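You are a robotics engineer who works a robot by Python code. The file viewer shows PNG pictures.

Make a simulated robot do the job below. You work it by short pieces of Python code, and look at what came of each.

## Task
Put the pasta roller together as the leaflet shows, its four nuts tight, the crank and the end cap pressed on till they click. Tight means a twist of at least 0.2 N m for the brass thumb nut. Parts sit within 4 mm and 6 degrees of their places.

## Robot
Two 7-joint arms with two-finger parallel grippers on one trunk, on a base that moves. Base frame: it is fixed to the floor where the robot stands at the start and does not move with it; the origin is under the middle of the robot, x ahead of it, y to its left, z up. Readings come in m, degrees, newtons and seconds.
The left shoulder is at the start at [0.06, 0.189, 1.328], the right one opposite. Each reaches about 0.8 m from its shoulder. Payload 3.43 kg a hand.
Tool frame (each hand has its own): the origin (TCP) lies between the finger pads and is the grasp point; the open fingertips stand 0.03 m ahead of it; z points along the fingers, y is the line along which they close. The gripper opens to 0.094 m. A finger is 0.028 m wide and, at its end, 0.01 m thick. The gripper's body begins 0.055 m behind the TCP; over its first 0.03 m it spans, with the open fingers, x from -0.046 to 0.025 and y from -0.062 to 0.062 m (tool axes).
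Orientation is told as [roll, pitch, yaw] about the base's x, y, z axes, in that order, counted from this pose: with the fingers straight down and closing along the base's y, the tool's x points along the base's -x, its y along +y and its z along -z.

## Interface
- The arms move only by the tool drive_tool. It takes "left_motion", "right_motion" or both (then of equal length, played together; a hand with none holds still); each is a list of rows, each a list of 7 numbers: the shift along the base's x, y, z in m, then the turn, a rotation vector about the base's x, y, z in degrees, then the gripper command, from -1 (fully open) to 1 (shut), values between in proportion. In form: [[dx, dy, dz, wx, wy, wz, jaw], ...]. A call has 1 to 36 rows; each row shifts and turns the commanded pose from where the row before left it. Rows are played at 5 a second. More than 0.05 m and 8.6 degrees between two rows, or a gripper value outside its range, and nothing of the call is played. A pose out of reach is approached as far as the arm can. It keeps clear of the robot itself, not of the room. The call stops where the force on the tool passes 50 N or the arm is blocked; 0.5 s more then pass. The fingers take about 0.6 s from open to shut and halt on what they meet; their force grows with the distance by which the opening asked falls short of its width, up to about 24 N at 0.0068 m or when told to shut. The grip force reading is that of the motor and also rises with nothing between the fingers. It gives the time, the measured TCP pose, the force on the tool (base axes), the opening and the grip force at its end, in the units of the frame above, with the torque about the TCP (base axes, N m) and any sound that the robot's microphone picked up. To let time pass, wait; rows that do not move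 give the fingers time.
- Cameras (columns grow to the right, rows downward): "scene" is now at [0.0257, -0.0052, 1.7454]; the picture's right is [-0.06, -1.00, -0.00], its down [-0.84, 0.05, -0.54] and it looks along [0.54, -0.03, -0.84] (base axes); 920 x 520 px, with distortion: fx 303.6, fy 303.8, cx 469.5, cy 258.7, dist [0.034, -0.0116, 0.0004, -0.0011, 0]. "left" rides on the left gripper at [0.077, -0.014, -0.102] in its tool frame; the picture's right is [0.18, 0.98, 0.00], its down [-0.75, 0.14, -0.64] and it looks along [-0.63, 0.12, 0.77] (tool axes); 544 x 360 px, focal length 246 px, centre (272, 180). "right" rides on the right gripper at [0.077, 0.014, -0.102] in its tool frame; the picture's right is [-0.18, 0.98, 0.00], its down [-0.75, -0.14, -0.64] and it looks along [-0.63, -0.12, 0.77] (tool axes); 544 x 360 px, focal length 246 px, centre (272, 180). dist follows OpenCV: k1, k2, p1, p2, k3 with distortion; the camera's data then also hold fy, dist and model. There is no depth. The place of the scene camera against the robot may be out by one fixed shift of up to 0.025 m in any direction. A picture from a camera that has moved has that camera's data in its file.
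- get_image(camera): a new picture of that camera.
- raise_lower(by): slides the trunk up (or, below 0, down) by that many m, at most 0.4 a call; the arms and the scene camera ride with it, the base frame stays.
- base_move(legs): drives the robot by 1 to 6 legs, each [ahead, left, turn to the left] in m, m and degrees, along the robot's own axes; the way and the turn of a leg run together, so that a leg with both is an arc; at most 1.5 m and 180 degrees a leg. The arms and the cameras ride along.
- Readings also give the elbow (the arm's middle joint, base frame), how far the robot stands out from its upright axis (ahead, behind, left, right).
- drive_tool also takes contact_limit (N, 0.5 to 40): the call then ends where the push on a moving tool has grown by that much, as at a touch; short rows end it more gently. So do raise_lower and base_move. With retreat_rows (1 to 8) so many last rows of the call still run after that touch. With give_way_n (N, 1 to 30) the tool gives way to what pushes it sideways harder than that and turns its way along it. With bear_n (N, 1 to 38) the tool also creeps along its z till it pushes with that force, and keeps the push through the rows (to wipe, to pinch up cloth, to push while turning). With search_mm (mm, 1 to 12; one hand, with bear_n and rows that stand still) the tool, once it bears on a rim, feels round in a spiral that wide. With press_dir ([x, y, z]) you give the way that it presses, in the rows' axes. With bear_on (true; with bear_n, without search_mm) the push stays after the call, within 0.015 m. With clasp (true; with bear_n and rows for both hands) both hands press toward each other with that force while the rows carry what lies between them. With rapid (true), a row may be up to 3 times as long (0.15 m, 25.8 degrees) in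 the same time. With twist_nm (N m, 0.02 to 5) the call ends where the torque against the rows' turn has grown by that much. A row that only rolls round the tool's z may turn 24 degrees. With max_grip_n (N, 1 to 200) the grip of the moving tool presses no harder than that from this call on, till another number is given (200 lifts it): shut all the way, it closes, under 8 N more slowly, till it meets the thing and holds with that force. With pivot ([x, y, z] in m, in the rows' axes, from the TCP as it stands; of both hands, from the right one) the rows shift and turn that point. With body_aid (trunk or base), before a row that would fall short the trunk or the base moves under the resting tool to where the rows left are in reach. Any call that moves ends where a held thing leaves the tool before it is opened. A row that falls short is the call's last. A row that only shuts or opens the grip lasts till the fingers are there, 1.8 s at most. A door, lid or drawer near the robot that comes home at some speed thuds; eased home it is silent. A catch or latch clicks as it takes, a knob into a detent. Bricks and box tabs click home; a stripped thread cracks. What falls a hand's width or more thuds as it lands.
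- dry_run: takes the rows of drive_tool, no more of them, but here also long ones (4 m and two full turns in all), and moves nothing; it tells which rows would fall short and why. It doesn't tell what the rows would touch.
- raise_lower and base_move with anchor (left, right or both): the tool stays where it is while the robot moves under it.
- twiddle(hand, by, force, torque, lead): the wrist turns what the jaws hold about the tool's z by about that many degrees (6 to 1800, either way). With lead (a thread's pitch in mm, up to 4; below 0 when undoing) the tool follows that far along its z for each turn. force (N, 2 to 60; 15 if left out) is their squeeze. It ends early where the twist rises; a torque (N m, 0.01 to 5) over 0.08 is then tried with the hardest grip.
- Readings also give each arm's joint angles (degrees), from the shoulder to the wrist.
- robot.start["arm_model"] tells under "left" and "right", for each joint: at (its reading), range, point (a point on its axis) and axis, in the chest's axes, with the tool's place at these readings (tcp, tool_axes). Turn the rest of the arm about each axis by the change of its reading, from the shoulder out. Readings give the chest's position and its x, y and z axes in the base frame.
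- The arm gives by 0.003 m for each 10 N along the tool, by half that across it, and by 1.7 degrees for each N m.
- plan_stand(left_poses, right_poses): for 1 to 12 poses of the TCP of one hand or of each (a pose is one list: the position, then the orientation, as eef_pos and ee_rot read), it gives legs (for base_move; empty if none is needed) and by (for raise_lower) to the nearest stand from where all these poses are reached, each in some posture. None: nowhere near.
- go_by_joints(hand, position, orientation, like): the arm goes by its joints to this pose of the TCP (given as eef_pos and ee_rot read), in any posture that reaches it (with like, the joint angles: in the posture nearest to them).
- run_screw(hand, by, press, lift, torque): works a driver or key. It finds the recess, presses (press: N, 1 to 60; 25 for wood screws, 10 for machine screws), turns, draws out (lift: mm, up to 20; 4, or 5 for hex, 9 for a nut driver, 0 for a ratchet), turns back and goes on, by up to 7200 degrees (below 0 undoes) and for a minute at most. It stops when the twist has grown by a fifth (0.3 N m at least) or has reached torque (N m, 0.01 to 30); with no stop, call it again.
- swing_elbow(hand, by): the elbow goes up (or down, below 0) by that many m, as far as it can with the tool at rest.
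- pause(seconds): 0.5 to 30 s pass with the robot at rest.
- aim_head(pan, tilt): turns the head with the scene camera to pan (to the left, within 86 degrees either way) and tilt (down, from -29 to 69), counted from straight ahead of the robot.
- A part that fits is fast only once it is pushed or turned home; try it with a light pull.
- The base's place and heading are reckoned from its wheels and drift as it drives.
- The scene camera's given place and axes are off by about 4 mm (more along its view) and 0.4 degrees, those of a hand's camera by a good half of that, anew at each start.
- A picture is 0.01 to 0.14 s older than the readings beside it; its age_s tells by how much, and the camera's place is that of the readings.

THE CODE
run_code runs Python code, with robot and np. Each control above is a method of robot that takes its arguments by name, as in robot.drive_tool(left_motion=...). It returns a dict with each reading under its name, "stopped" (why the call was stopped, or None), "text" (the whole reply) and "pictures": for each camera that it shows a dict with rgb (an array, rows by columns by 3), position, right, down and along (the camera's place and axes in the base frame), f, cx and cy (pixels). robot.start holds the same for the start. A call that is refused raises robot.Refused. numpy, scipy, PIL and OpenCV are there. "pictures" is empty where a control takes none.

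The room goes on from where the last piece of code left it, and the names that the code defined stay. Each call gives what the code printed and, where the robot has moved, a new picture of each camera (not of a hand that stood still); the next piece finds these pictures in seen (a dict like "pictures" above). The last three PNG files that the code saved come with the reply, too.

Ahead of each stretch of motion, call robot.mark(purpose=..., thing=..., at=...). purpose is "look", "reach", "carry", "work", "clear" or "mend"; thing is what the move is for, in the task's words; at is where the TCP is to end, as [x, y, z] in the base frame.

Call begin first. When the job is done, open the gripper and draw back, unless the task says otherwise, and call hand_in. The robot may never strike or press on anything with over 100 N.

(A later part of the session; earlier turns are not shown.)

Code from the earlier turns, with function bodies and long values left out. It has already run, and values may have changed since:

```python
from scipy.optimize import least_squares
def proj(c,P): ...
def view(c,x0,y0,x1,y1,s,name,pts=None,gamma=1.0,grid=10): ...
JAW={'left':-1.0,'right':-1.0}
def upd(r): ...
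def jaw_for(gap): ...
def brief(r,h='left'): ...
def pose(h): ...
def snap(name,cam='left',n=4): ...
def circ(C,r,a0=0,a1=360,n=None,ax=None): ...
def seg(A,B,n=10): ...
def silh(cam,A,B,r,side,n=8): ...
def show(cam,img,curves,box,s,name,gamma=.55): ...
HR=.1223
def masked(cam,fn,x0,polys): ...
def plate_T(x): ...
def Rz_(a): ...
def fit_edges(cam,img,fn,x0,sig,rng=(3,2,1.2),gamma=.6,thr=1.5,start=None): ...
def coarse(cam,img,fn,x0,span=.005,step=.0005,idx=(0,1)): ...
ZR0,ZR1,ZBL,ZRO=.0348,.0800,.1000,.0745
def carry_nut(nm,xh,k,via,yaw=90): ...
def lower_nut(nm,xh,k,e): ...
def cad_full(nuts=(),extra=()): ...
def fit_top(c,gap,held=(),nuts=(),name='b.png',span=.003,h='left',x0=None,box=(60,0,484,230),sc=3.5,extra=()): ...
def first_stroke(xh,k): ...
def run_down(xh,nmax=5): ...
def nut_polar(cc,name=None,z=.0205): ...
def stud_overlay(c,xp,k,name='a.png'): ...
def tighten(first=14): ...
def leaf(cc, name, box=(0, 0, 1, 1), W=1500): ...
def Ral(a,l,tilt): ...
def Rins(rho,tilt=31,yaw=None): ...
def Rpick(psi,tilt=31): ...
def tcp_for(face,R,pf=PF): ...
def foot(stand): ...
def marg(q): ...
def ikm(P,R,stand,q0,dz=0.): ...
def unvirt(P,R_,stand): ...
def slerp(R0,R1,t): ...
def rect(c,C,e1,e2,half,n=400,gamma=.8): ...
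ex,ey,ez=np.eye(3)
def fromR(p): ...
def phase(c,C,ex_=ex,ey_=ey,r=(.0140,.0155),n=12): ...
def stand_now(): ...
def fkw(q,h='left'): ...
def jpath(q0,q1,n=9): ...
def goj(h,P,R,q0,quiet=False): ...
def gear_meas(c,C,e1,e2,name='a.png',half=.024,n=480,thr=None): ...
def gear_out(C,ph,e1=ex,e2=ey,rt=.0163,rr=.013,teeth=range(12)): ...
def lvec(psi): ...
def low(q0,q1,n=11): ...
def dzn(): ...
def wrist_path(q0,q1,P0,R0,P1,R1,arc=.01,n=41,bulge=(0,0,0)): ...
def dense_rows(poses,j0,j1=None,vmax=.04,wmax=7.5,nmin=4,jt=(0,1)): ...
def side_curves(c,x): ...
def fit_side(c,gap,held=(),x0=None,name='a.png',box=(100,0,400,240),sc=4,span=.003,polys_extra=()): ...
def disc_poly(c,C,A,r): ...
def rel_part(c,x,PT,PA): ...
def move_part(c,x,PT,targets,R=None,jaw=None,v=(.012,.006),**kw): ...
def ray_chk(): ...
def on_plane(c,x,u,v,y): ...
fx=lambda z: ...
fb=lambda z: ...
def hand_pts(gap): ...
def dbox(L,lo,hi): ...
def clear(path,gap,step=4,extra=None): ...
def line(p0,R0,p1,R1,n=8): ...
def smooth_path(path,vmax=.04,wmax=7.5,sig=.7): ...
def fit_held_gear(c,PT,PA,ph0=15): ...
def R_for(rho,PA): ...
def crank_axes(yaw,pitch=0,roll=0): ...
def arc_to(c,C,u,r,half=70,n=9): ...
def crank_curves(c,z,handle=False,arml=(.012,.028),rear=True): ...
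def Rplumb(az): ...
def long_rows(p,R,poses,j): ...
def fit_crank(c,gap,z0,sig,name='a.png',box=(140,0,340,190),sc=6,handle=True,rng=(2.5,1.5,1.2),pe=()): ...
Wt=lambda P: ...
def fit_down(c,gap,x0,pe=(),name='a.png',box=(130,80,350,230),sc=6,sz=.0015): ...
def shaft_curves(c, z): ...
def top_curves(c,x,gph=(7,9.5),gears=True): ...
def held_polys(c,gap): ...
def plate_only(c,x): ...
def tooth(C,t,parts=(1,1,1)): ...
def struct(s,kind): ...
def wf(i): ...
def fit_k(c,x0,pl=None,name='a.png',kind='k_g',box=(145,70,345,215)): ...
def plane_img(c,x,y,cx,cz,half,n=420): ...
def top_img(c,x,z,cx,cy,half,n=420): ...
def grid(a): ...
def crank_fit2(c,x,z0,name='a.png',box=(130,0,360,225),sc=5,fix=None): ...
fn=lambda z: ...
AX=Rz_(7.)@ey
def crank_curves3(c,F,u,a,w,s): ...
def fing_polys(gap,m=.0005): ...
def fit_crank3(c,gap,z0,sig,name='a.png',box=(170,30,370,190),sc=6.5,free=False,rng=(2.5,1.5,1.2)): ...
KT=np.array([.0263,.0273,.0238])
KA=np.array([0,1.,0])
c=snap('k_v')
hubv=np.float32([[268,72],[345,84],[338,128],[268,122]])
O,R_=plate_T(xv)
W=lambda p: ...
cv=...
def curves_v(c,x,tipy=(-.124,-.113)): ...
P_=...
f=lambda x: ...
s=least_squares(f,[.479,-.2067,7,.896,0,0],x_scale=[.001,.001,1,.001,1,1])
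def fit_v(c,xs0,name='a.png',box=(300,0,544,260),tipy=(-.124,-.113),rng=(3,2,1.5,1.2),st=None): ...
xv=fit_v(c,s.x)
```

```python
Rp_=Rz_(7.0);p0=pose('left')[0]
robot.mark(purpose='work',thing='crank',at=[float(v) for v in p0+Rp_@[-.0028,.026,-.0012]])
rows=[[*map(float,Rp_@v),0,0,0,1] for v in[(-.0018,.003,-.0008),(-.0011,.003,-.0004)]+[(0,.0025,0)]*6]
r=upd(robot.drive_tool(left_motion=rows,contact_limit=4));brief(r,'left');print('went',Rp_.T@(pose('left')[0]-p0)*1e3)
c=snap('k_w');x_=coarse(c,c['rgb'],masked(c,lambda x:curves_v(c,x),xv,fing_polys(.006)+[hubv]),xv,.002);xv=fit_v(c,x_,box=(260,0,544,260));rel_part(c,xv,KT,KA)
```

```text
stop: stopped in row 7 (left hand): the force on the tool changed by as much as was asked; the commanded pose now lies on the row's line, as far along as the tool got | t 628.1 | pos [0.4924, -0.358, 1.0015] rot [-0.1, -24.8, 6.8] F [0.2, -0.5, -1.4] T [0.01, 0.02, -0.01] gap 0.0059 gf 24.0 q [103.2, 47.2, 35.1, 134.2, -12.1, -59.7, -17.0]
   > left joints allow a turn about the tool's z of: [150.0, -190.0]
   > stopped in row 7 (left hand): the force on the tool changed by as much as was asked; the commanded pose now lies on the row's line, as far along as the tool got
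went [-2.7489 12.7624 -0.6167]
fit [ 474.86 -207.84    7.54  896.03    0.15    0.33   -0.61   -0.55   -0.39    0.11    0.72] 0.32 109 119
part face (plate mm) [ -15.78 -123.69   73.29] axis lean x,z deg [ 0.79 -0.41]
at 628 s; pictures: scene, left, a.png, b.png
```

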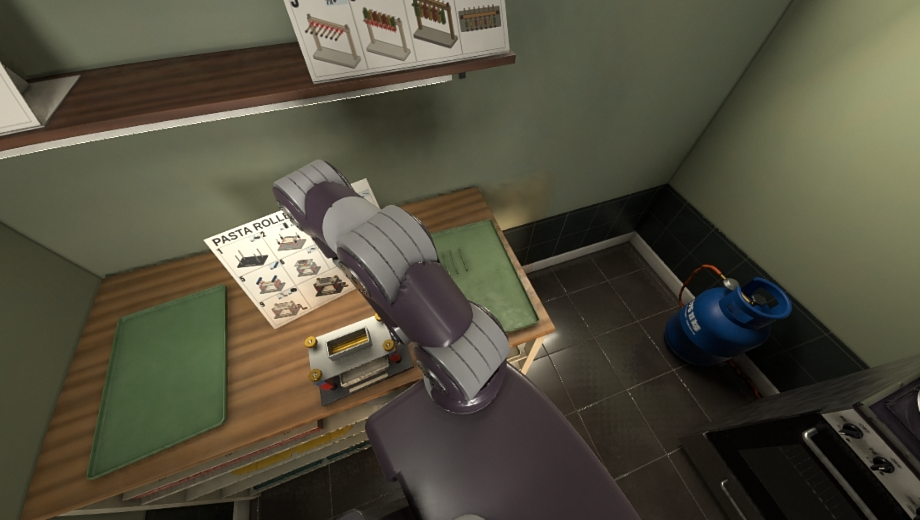

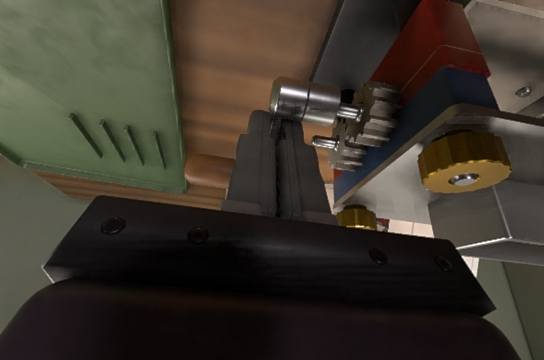

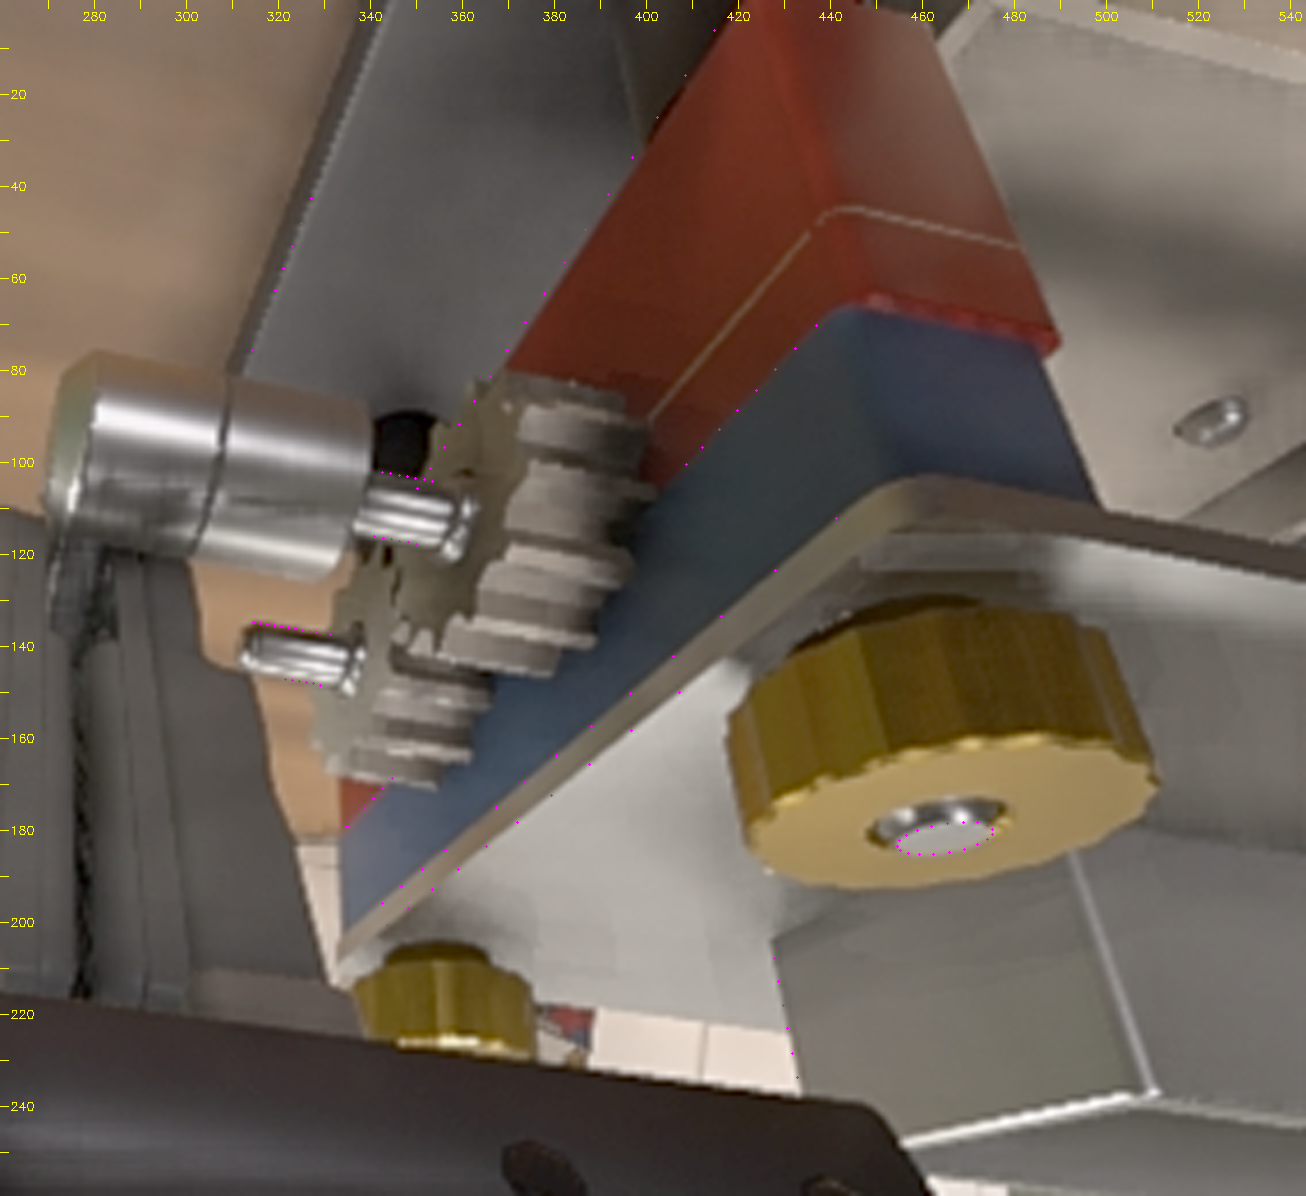

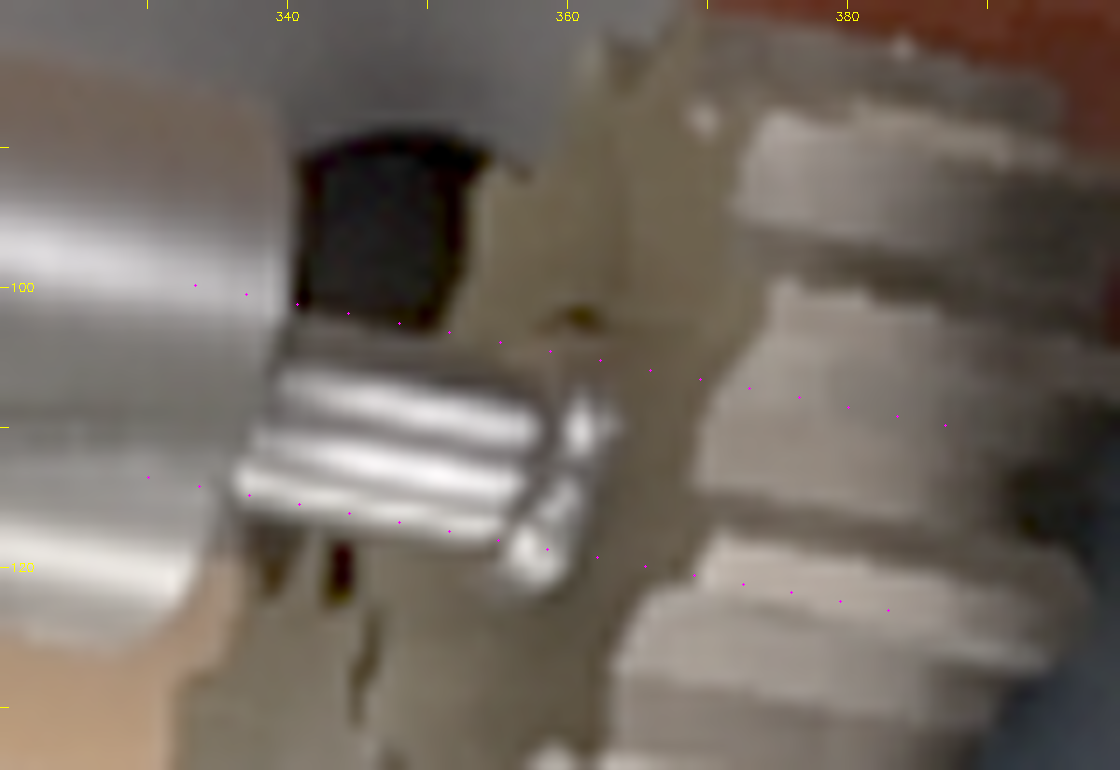

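```python
p0=pose('left')[0]
r=upd(robot.drive_tool(left_motion=[[0,0,0,0,0,0,1]]*2,bear_n=12,search_mm=2.5,press_dir=[float(v) for v in Rp_@ey]));brief(r,'left');print('went',Rp_.T@(pose('left')[0]-p0)*1e3)
c=snap('k_x');x_=coarse(c,c['rgb'],masked(c,lambda x:curves_v(c,x),xv,fing_polys(.006)+[hubv]),xv,.003);xv2=fit_v(c,x_,box=(240,0,524,260));rel_part(c,xv2,KT,KA)
```

```text
stop: stopped in row 2 (left hand): it sank and bears again, or is held from two sides; the commanded pose is now the measured one | t 631.6 | pos [0.4927, -0.3447, 1.001] rot [-1.1, -25.1, 6.7] F [2.5, -3.9, -0.4] T [-0.01, -0.06, 0.0] gap 0.0062 gf 23.6 q [109.1, 46.9, 34.3, 133.7, -16.2, -57.2, -19.8]
   > left joints allow a turn about the tool's z of: [150.0, -190.0]
   > the left tool went since the first touch: [0.0001, 0.0011, 0.0005]
   > heard: snap
   > stopped in row 2 (left hand): it sank and bears again, or is held from two sides; the commanded pose is now the measured one
went [-0.6572 13.6662  0.1451]
fit [ 473.93 -207.27    7.39  896.39    0.3     0.3    -0.54   -0.82    0.      0.09    0.72] 0.36 74 77
part face (plate mm) [ -14.85 -110.87   72.98] axis lean x,z deg [ 1.07 -1.24]
at 632 s; pictures: scene, left, a.png, b.png
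```

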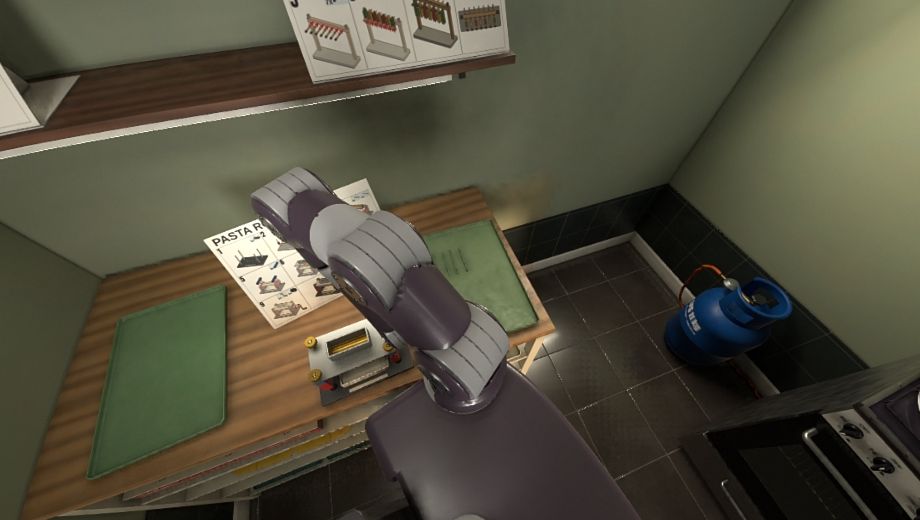

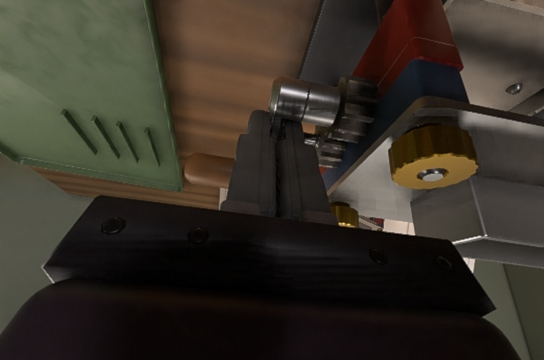

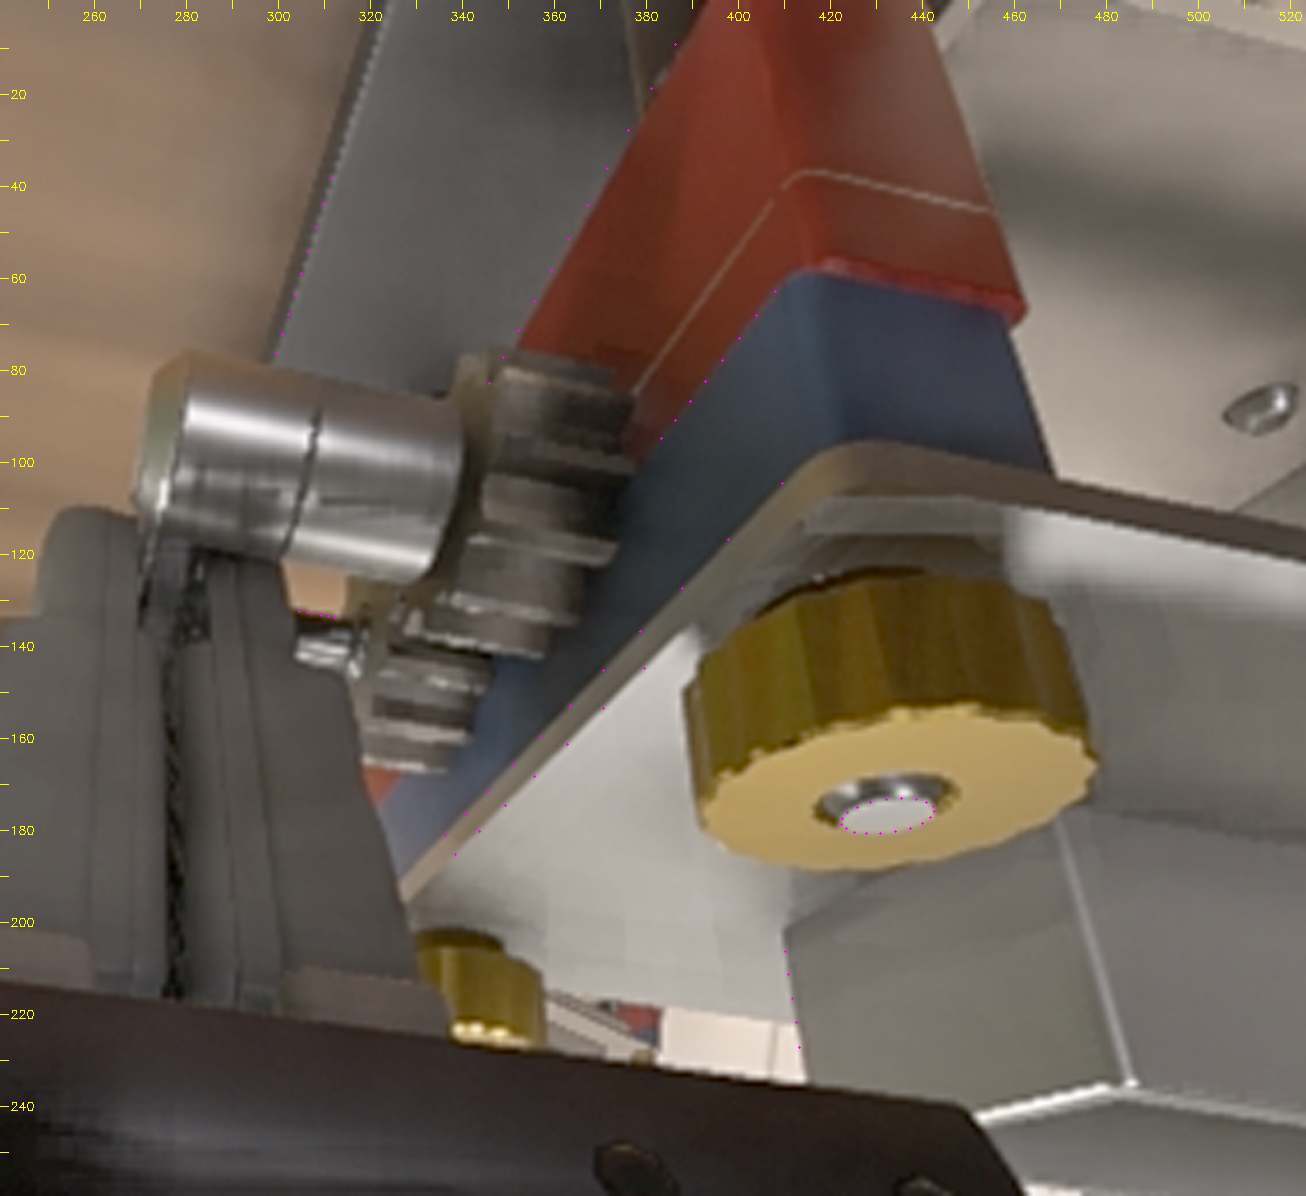

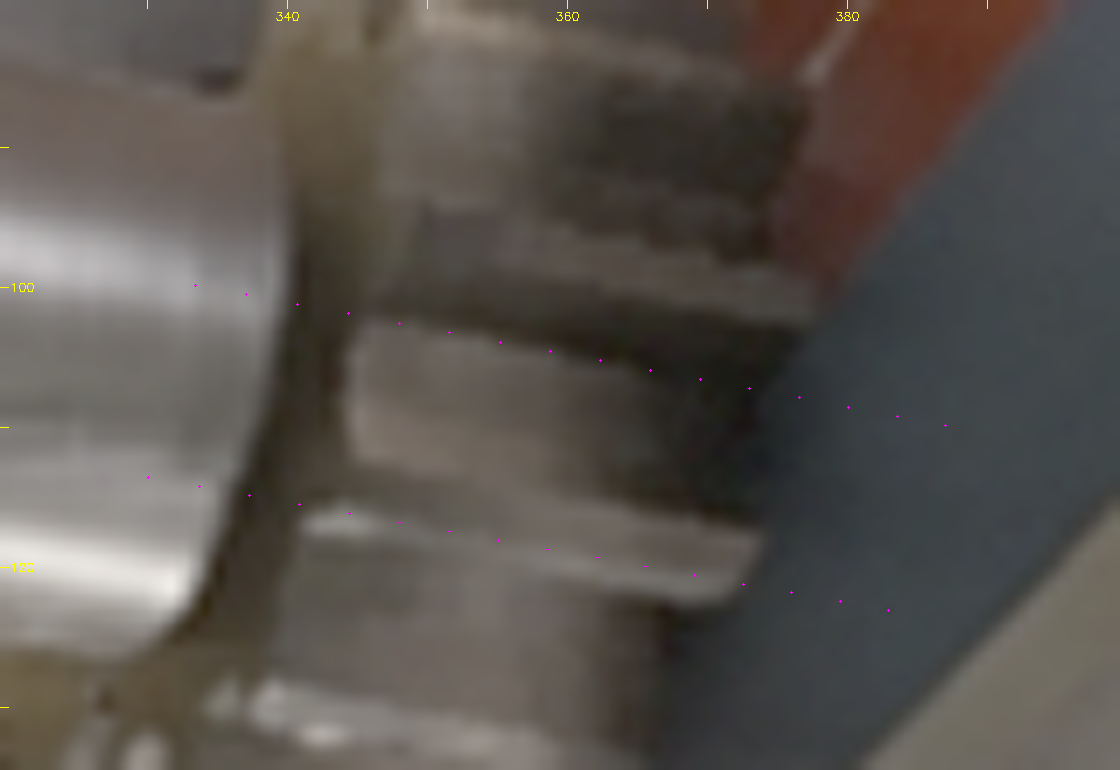

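```python
p0=pose('left')[0];robot.mark(purpose='work',thing='crank',at=[float(v) for v in p0-AX*.003])
r=upd(robot.drive_tool(left_motion=[[*map(float,Rp_@(0,-.0015,0)),0,0,0,1]]*8,contact_limit=8));brief(r,'left');print('went',Rp_.T@(pose('left')[0]-p0)*1e3)
c=snap('k_y');x_=coarse(c,c['rgb'],masked(c,lambda x:curves_v(c,x),xv2,fing_polys(.006)+[hubv]),xv2,.003);xv3=fit_v(c,x_,box=(240,0,524,260));rel_part(c,xv3,KT,KA)
```

```text
stop: stopped in row 7 (left hand): the force on the tool changed by as much as was asked; the commanded pose now lies on the row's line, as far along as the tool got | t 633.6 | pos [0.4912, -0.3509, 1.0021] rot [-1.0, -25.0, 6.8] F [-0.3, -0.3, -0.5] T [0.05, 0.0, 0.01] gap 0.0063 gf 23.8 q [107.2, 46.8, 34.8, 133.8, -15.1, -58.1, -18.8]
   > left joints allow a turn about the tool's z of: [150.0, -190.0]
   > heard: pop
   > stopped in row 7 (left hand): the force on the tool changed by as much as was asked; the commanded pose now lies on the row's line, as far along as the tool got
went [ 0.2983 -4.6466  1.4258]
fit [ 475.12 -207.      7.31  897.53    0.4     0.24   -0.13   -1.15    0.      0.09    0.78] 0.34 89 91
part face (plate mm) [ -15.59 -115.56   73.49] axis lean x,z deg [ 0.87 -1.32]
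at 634 s; pictures: scene, left, a.png, b.png
```

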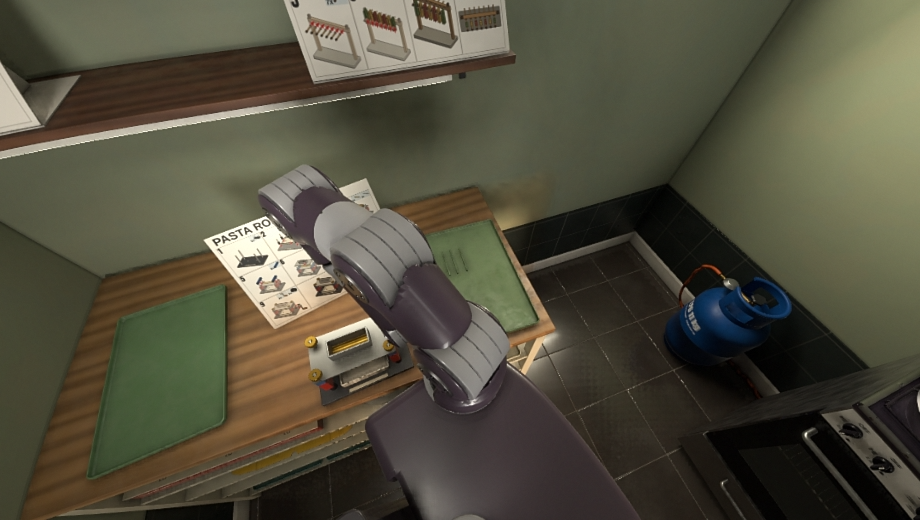

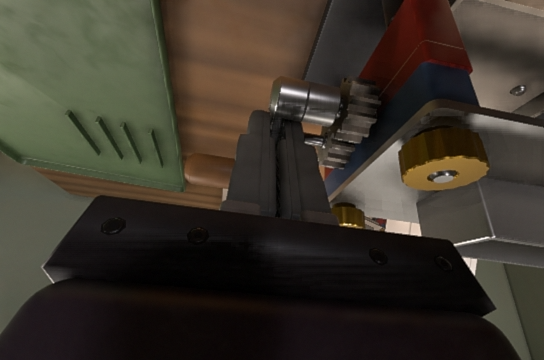

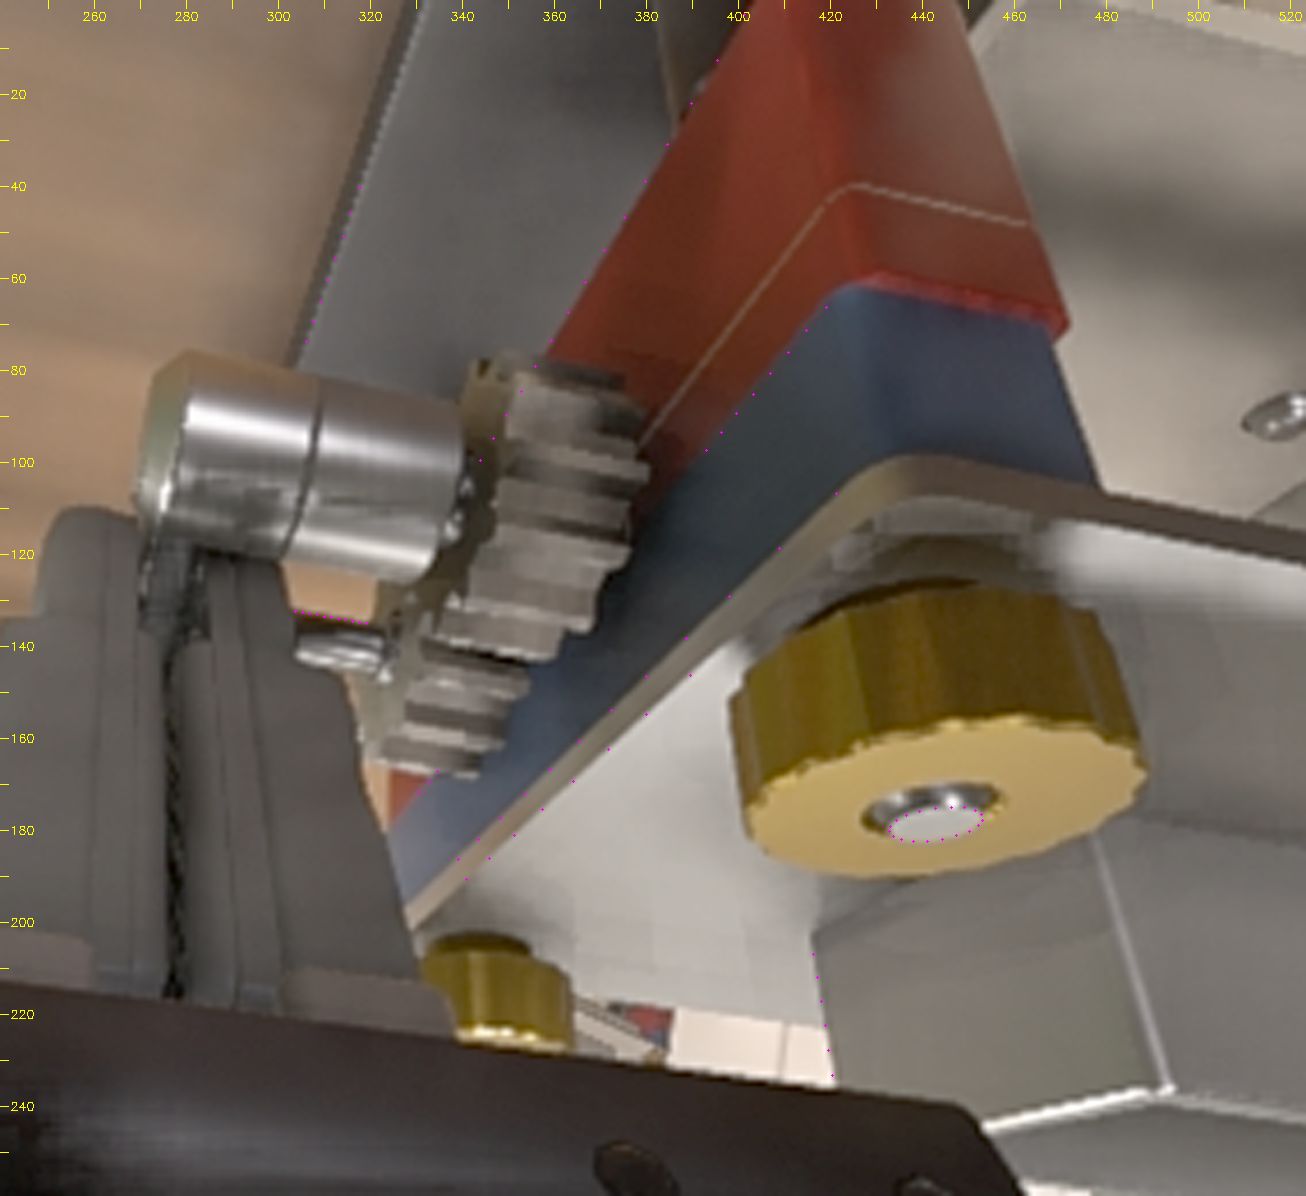

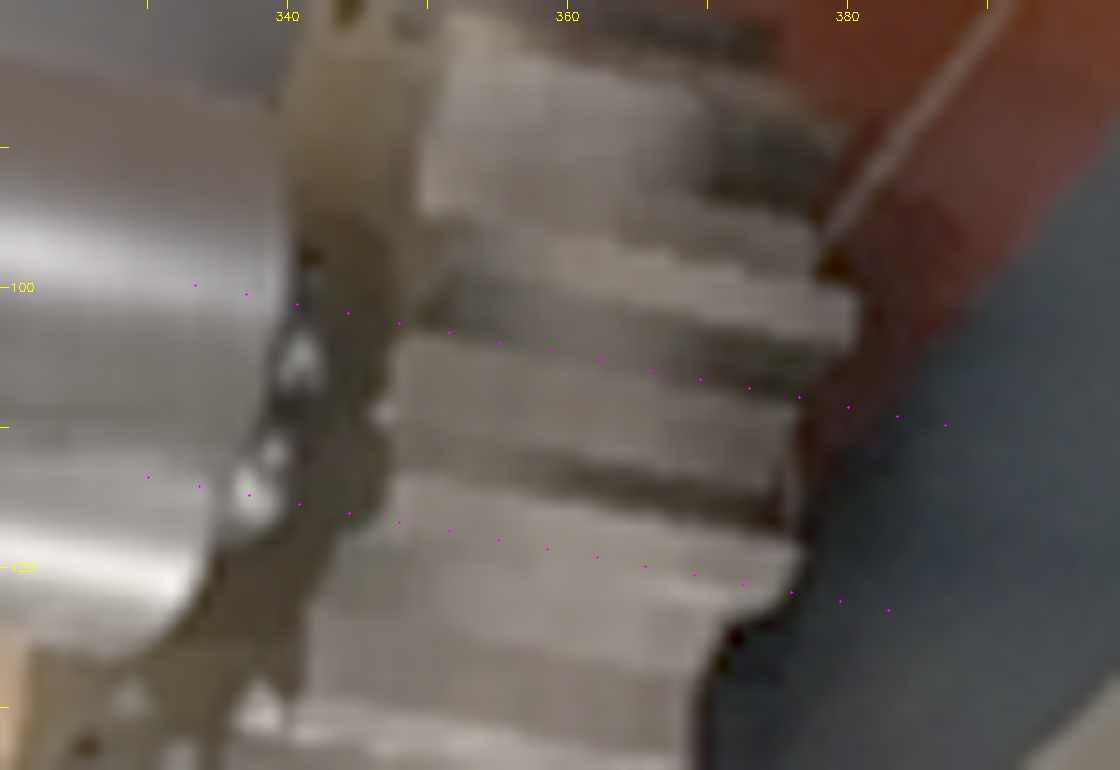

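```python
p0=pose('left')[0];robot.mark(purpose='mend',thing='crank',at=[float(v) for v in p0+AX*.0047])
r=upd(robot.drive_tool(left_motion=[[*map(float,Rp_@(0,-d,0)),0,0,0,1] for d in(.002,.003,.002)]));brief(r,'left')
c=snap('k_z');view(c,260,60,420,180,7,'a.png',gamma=.55)
robot.mark(purpose='work',thing='crank',at=[float(v) for v in p0+AX*.0047])
r=upd(robot.drive_tool(left_motion=[[*map(float,Rp_@(0,d,0)),0,0,0,1] for d in[.0025]*4+[.0008]*10],contact_limit=11));brief(r,'left');print('went',Rp_.T@(pose('left')[0]-p0)*1e3)
c=snap('k_z2');view(c,260,60,420,180,7,'b.png',gamma=.55)
x_=coarse(c,c['rgb'],masked(c,lambda x:curves_v(c,x),xv2,fing_polys(.006)+[hubv]),xv2,.003);xv4=fit_v(c,x_,name=None);rel_part(c,xv4,KT,KA)
```

```text
stop: None | t 634.4 | pos [0.4911, -0.3561, 1.0033] rot [-1.0, -25.0, 6.8] F [0.8, 1.1, -1.0] T [0.02, -0.01, 0.01] gap 0.0063 gf 24.0 q [104.8, 46.9, 35.2, 133.9, -13.8, -59.0, -17.4]
   > left joints allow a turn about the tool's z of: [150.0, -190.0]
stop: stopped in row 12 (left hand): the force on the tool changed by as much as was asked; the commanded pose now lies on the row's line, as far along as the tool got | t 637.3 | pos [0.4909, -0.3456, 1.0024] rot [-1.0, -25.1, 6.7] F [1.4, -3.6, -2.0] T [0.01, -0.02, -0.04] gap 0.0062 gf 23.6 q [109.1, 46.7, 34.6, 133.4, -16.2, -57.1, -19.8]
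   > left joints allow a turn about the tool's z of: [150.0, -190.0]
   > heard: snap
   > stopped in row 12 (left hand): the force on the tool changed by as much as was asked; the commanded pose now lies on the row's line, as far along as the tool got
went [0.0014 5.6441 0.5114]
fit [ 474.08 -206.18    7.52  898.19    0.29    0.22   -0.57   -0.93    0.      0.08    0.72] 0.36 76 79
part face (plate mm) [ -14.96 -110.93   73.09] axis lean x,z deg [ 1.1  -1.19]
at 637 s; pictures: scene, left, a.png, b.png
```

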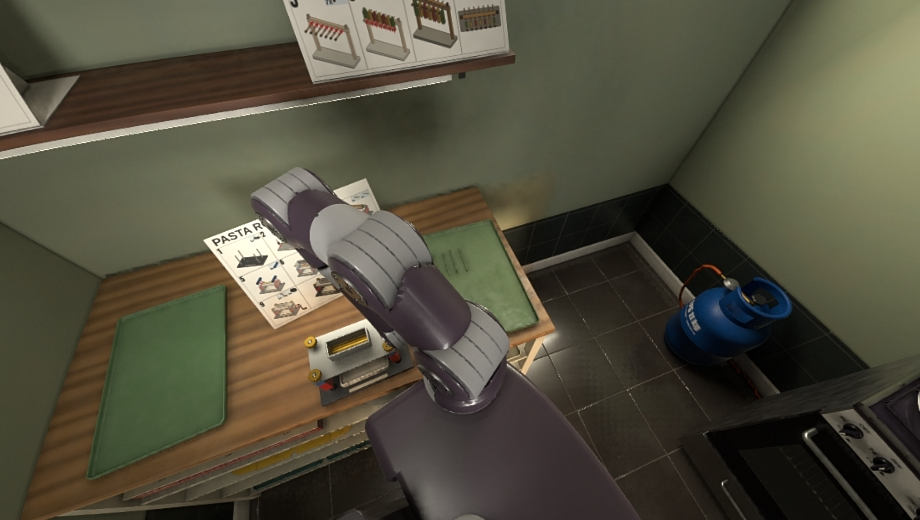

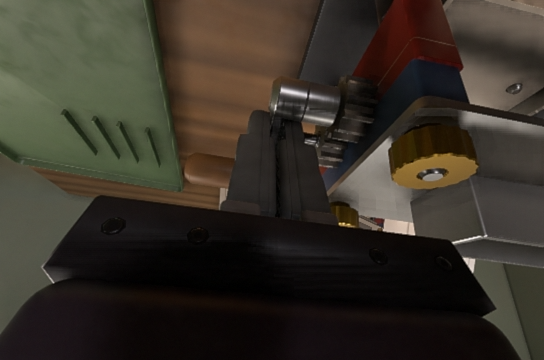

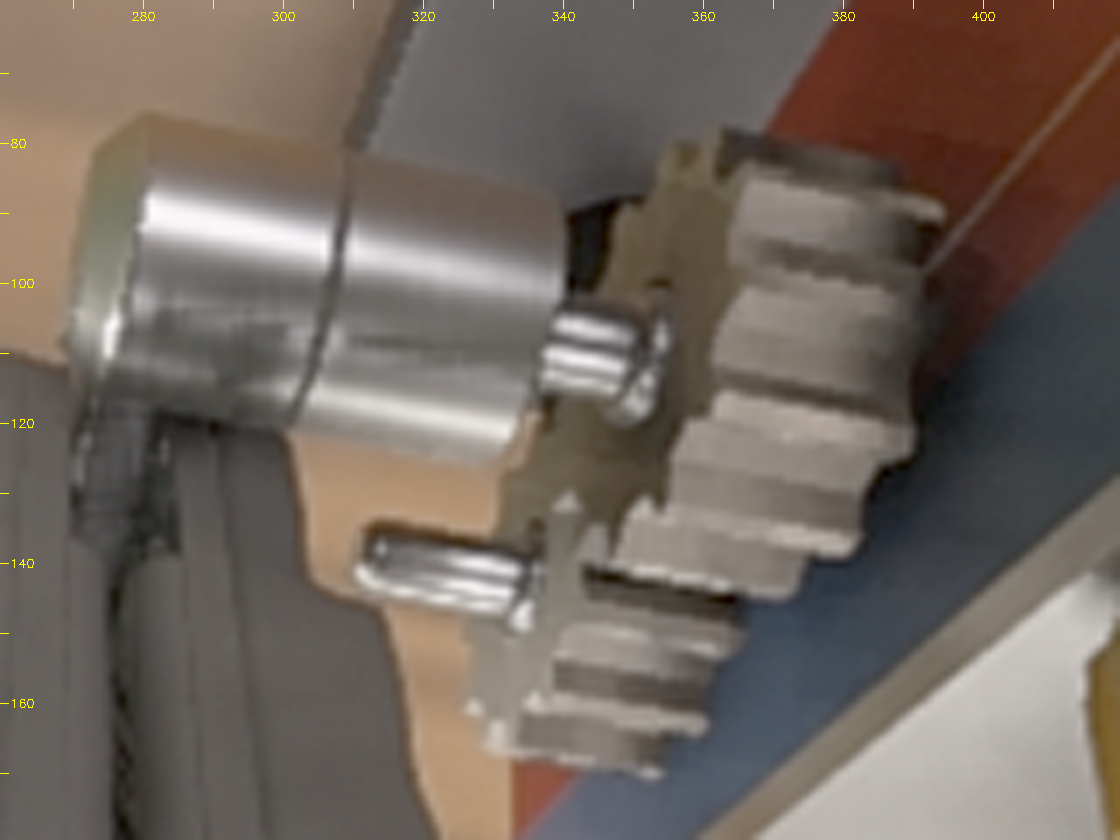

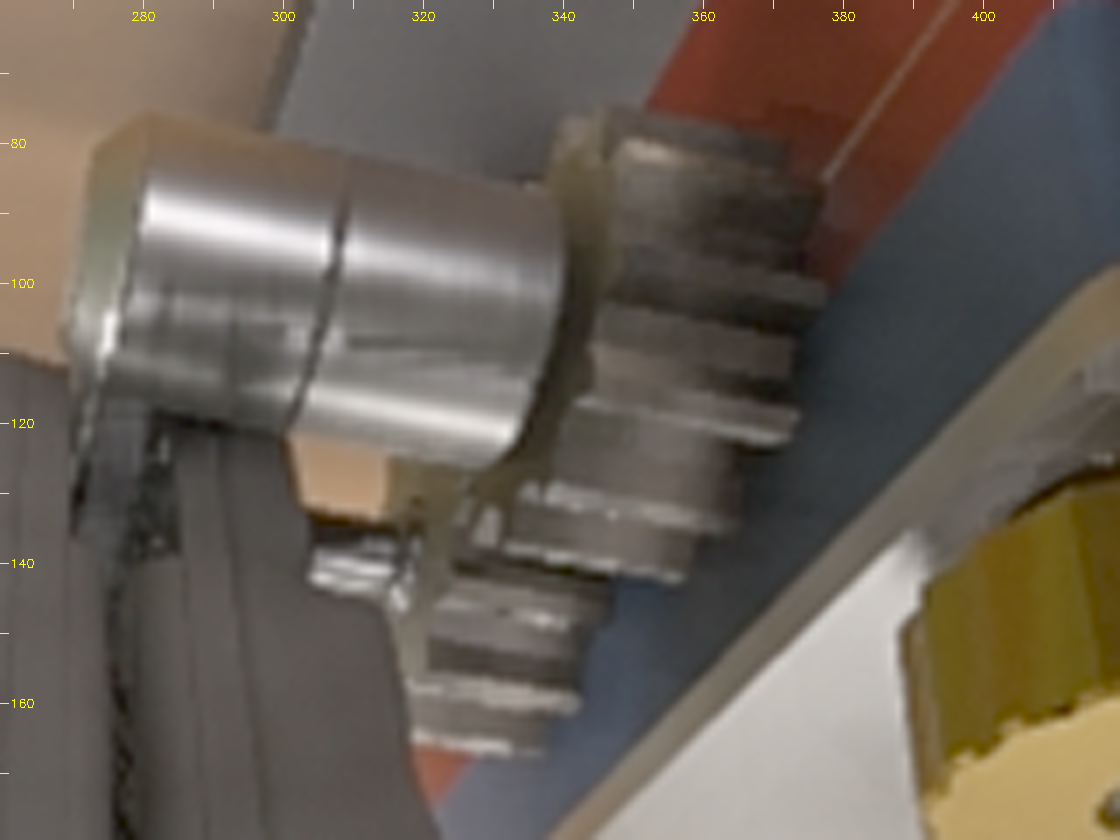

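```python
p0=pose('left')[0];robot.mark(purpose='work',thing='crank',at=[float(v) for v in p0-AX*.002])
r=upd(robot.drive_tool(left_motion=[[*map(float,Rp_@(0,-d,0)),0,0,0,1] for d in(.001,.001,.0006)]+[[0,0,0,0,0,0,1]]));brief(r,'left')
c=snap('k_z3');view(c,260,60,420,180,7,'b.png',gamma=.55)
x_=coarse(c,c['rgb'],masked(c,lambda x:curves_v(c,x),xv4,fing_polys(.006)+[hubv]),xv4,.003);xv5=fit_v(c,x_,name=None);rel_part(c,xv5,KT,KA)
```

```text
stop: None | t 638.2 | pos [0.4912, -0.3458, 1.0024] rot [-0.8, -25.1, 6.8] F [0.4, 0.7, -1.4] T [0.11, -0.05, 0.04] gap 0.006 gf 24.1 q [108.3, 46.6, 34.7, 133.5, -15.5, -57.4, -19.5]
   > left joints allow a turn about the tool's z of: [150.0, -190.0]
fit [ 473.65 -207.96    7.44  897.41    0.29    0.24   -0.55   -0.84   -0.      0.12    0.76] 0.29 73 77
part face (plate mm) [ -14.65 -111.03   73.02] axis lean x,z deg [ 0.99 -1.12]
at 638 s; pictures: scene, b.png
```

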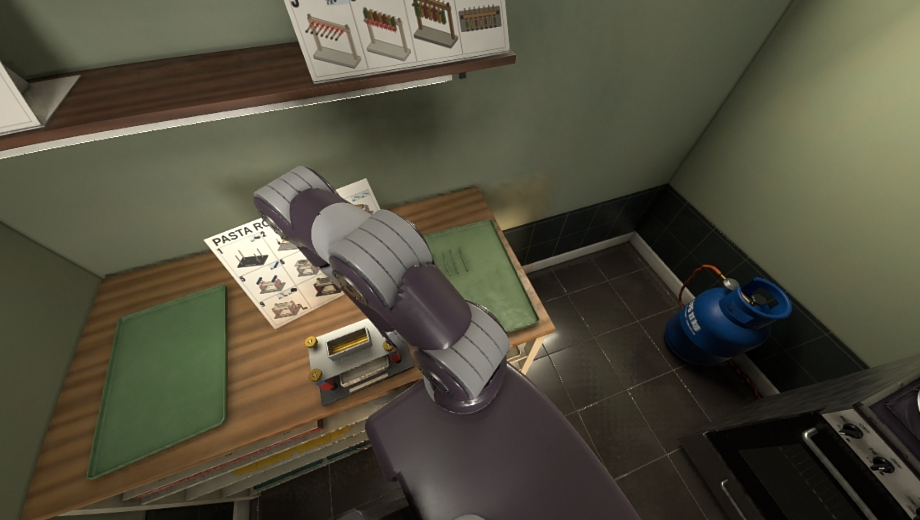

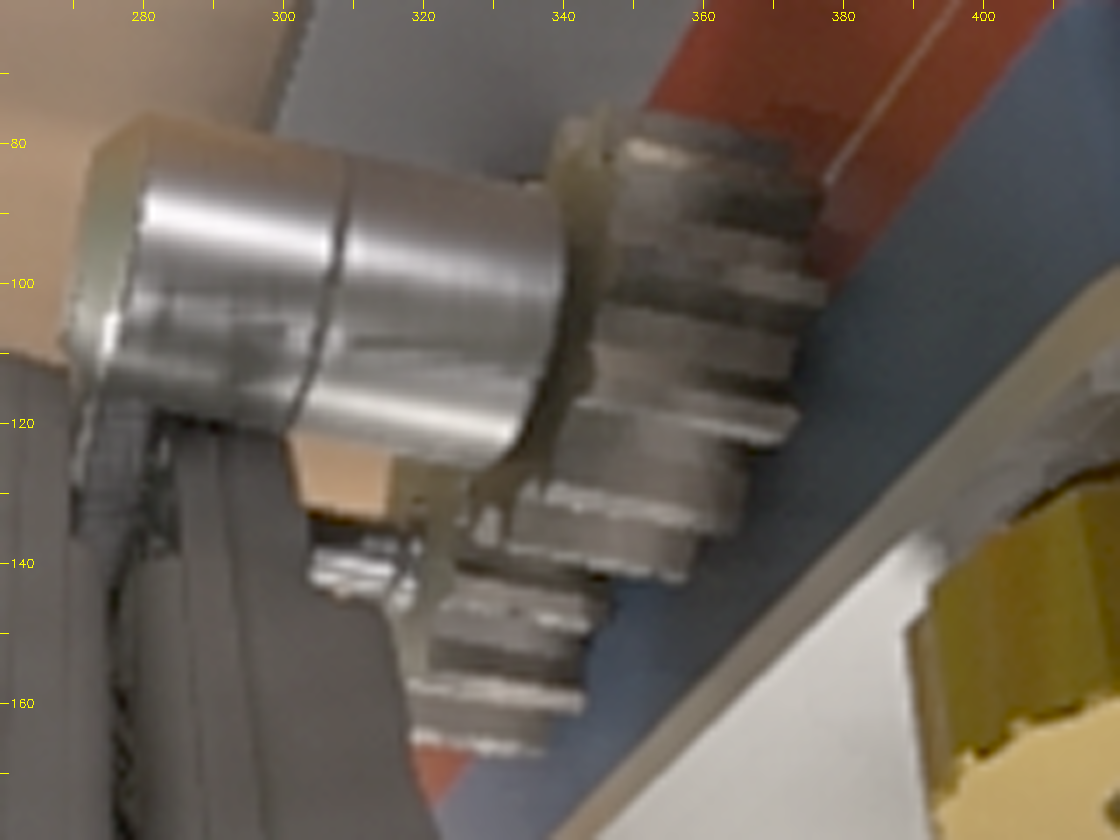

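```python
r=upd(robot.drive_tool(left_motion=[[*map(float,Rp_@(0,-d,0)),0,0,0,1] for d in(.0009,.0008,.0006)]+[[0,0,0,0,0,0,1]]));brief(r,'left')
c=snap('k_z4');view(c,260,60,420,180,7,'b.png',gamma=.55)
x_=coarse(c,c['rgb'],masked(c,lambda x:curves_v(c,x),xv5,fing_polys(.006)+[hubv]),xv5,.003);xv5=fit_v(c,x_,name=None);rel_part(c,xv5,KT,KA)
```

```text
stop: None | t 639.1 | pos [0.4918, -0.3474, 1.0019] rot [-0.7, -25.1, 6.7] F [1.2, 1.2, 0.9] T [0.12, 0.08, -0.02] gap 0.006 gf 24.6 q [107.2, 46.7, 35.0, 133.5, -14.8, -58.0, -19.1]
   > left joints allow a turn about the tool's z of: [150.0, -190.0]
fit [ 474.45 -207.53    7.56  896.66    0.26    0.28   -0.66   -0.71    0.      0.07    0.66] 0.26 77 84
part face (plate mm) [ -15.07 -114.07   73.21] axis lean x,z deg [ 1.09 -0.87]
at 639 s; pictures: scene, left, b.png
```

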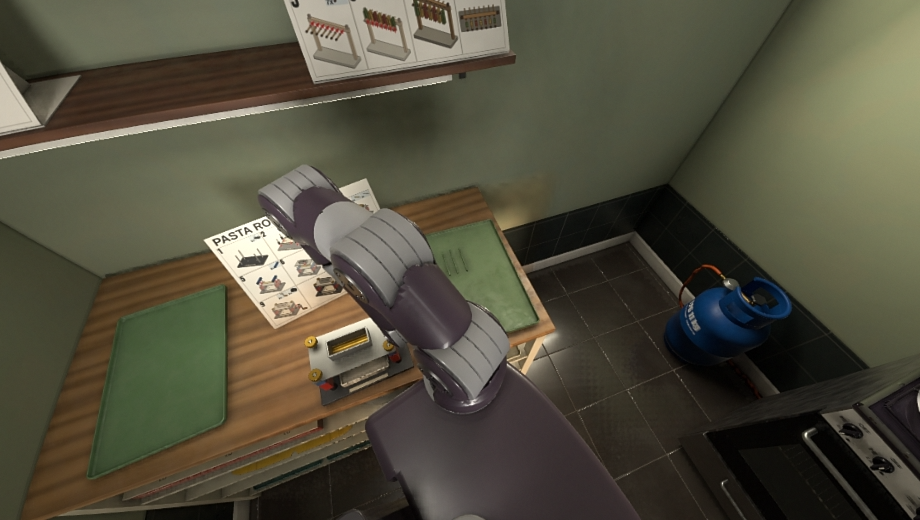

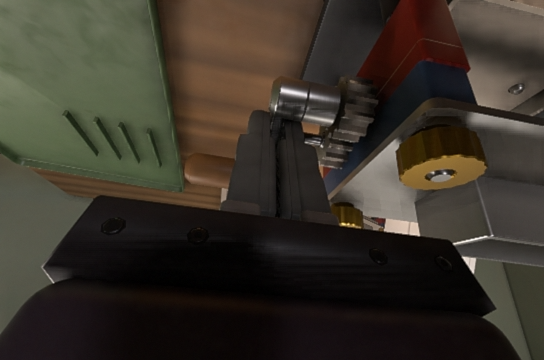

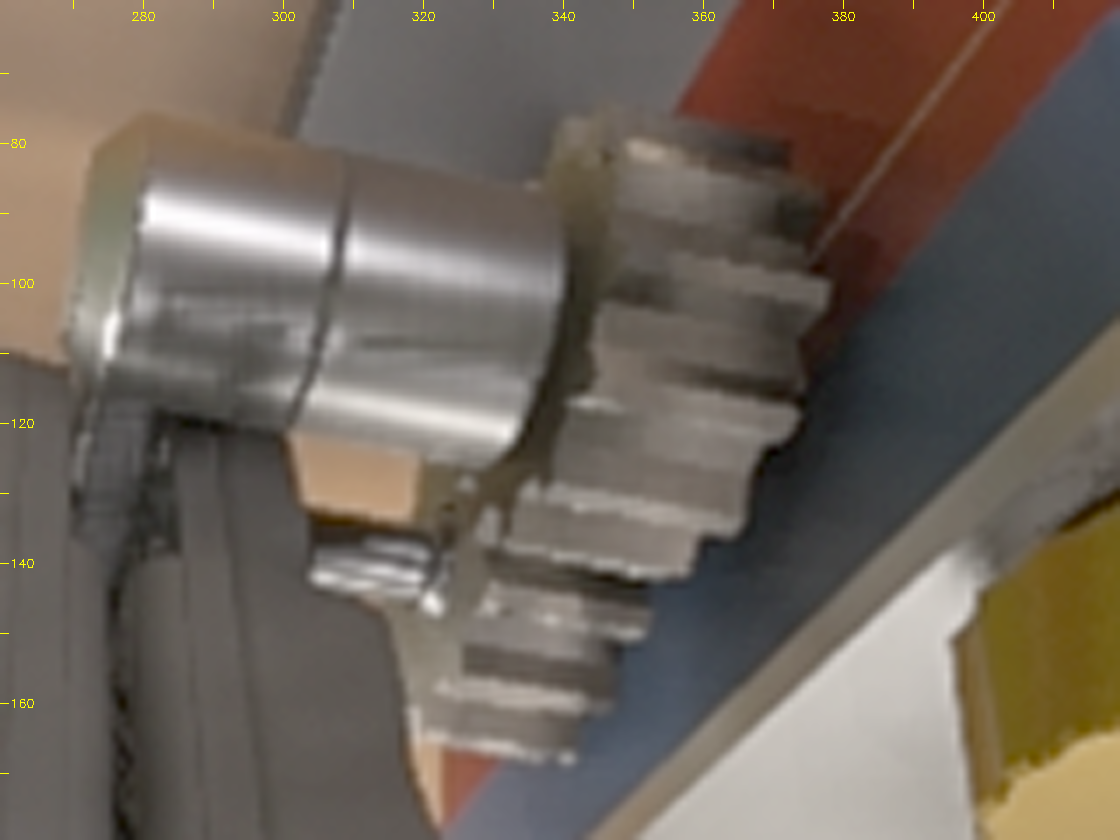

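```python
p0,R=pose('left');robot.mark(purpose='work',thing='crank',at=[float(v) for v in p0+AX*.0025])
r=upd(robot.drive_tool(left_motion=[[*map(float,Rp_@(0,d,0)),0,0,0,1] for d in(.0013,.0013,.0009)]+[[0,0,0,0,0,0,1]]));brief(r,'left')
c=snap('k_z5');x_=coarse(c,c['rgb'],masked(c,lambda x:curves_v(c,x),xv5,fing_polys(.006)+[hubv]),xv5,.003);xv5=fit_v(c,x_,name=None);rel_part(c,xv5,KT,KA)
p0,R=pose('left');robot.mark(purpose='clear',thing='crank',at=[float(v) for v in p0-R[:,2]*.03-AX*.008])
J=jaw_for(.014)
r=upd(robot.drive_tool(left_motion=[[0,0,0,0,0,0,J]]+[[*map(float,-R[:,2]*d-AX*e),0,0,0,J] for d,e in((.005,0),(.011,.002),(.01,.004),(.004,.002))]));JAW['left']=J;brief(r,'left')
c=snap('k_z6');view(c,200,0,480,200,5,'b.png',gamma=.55)
```

```text
stop: None | t 640.0 | pos [0.4923, -0.3456, 1.0028] rot [-0.9, -25.1, 6.7] F [1.1, -0.8, -1.8] T [0.13, 0.0, 0.02] gap 0.006 gf 24.5 q [108.6, 46.6, 34.8, 133.4, -15.7, -57.4, -19.7]
   > left joints allow a turn about the tool's z of: [150.0, -190.0]
fit [ 474.68 -206.71    7.61  897.05    0.3     0.17   -0.6    -0.76    0.      0.12    0.71] 0.31 75 79
part face (plate mm) [ -14.76 -111.11   73.05] axis lean x,z deg [ 1.1  -1.11]
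stop: None | t 641.7 | pos [0.4797, -0.3532, 1.0306] rot [-0.9, -25.1, 6.7] F [0.3, -0.5, 0.0] T [0.01, -0.01, -0.02] gap 0.0139 gf 0.1 q [108.6, 36.8, 39.4, 137.4, -15.9, -56.1, -19.3]
   > left joints allow a turn about the tool's z of: [160.0, -190.0]
at 642 s; pictures: scene, left, b.png
```

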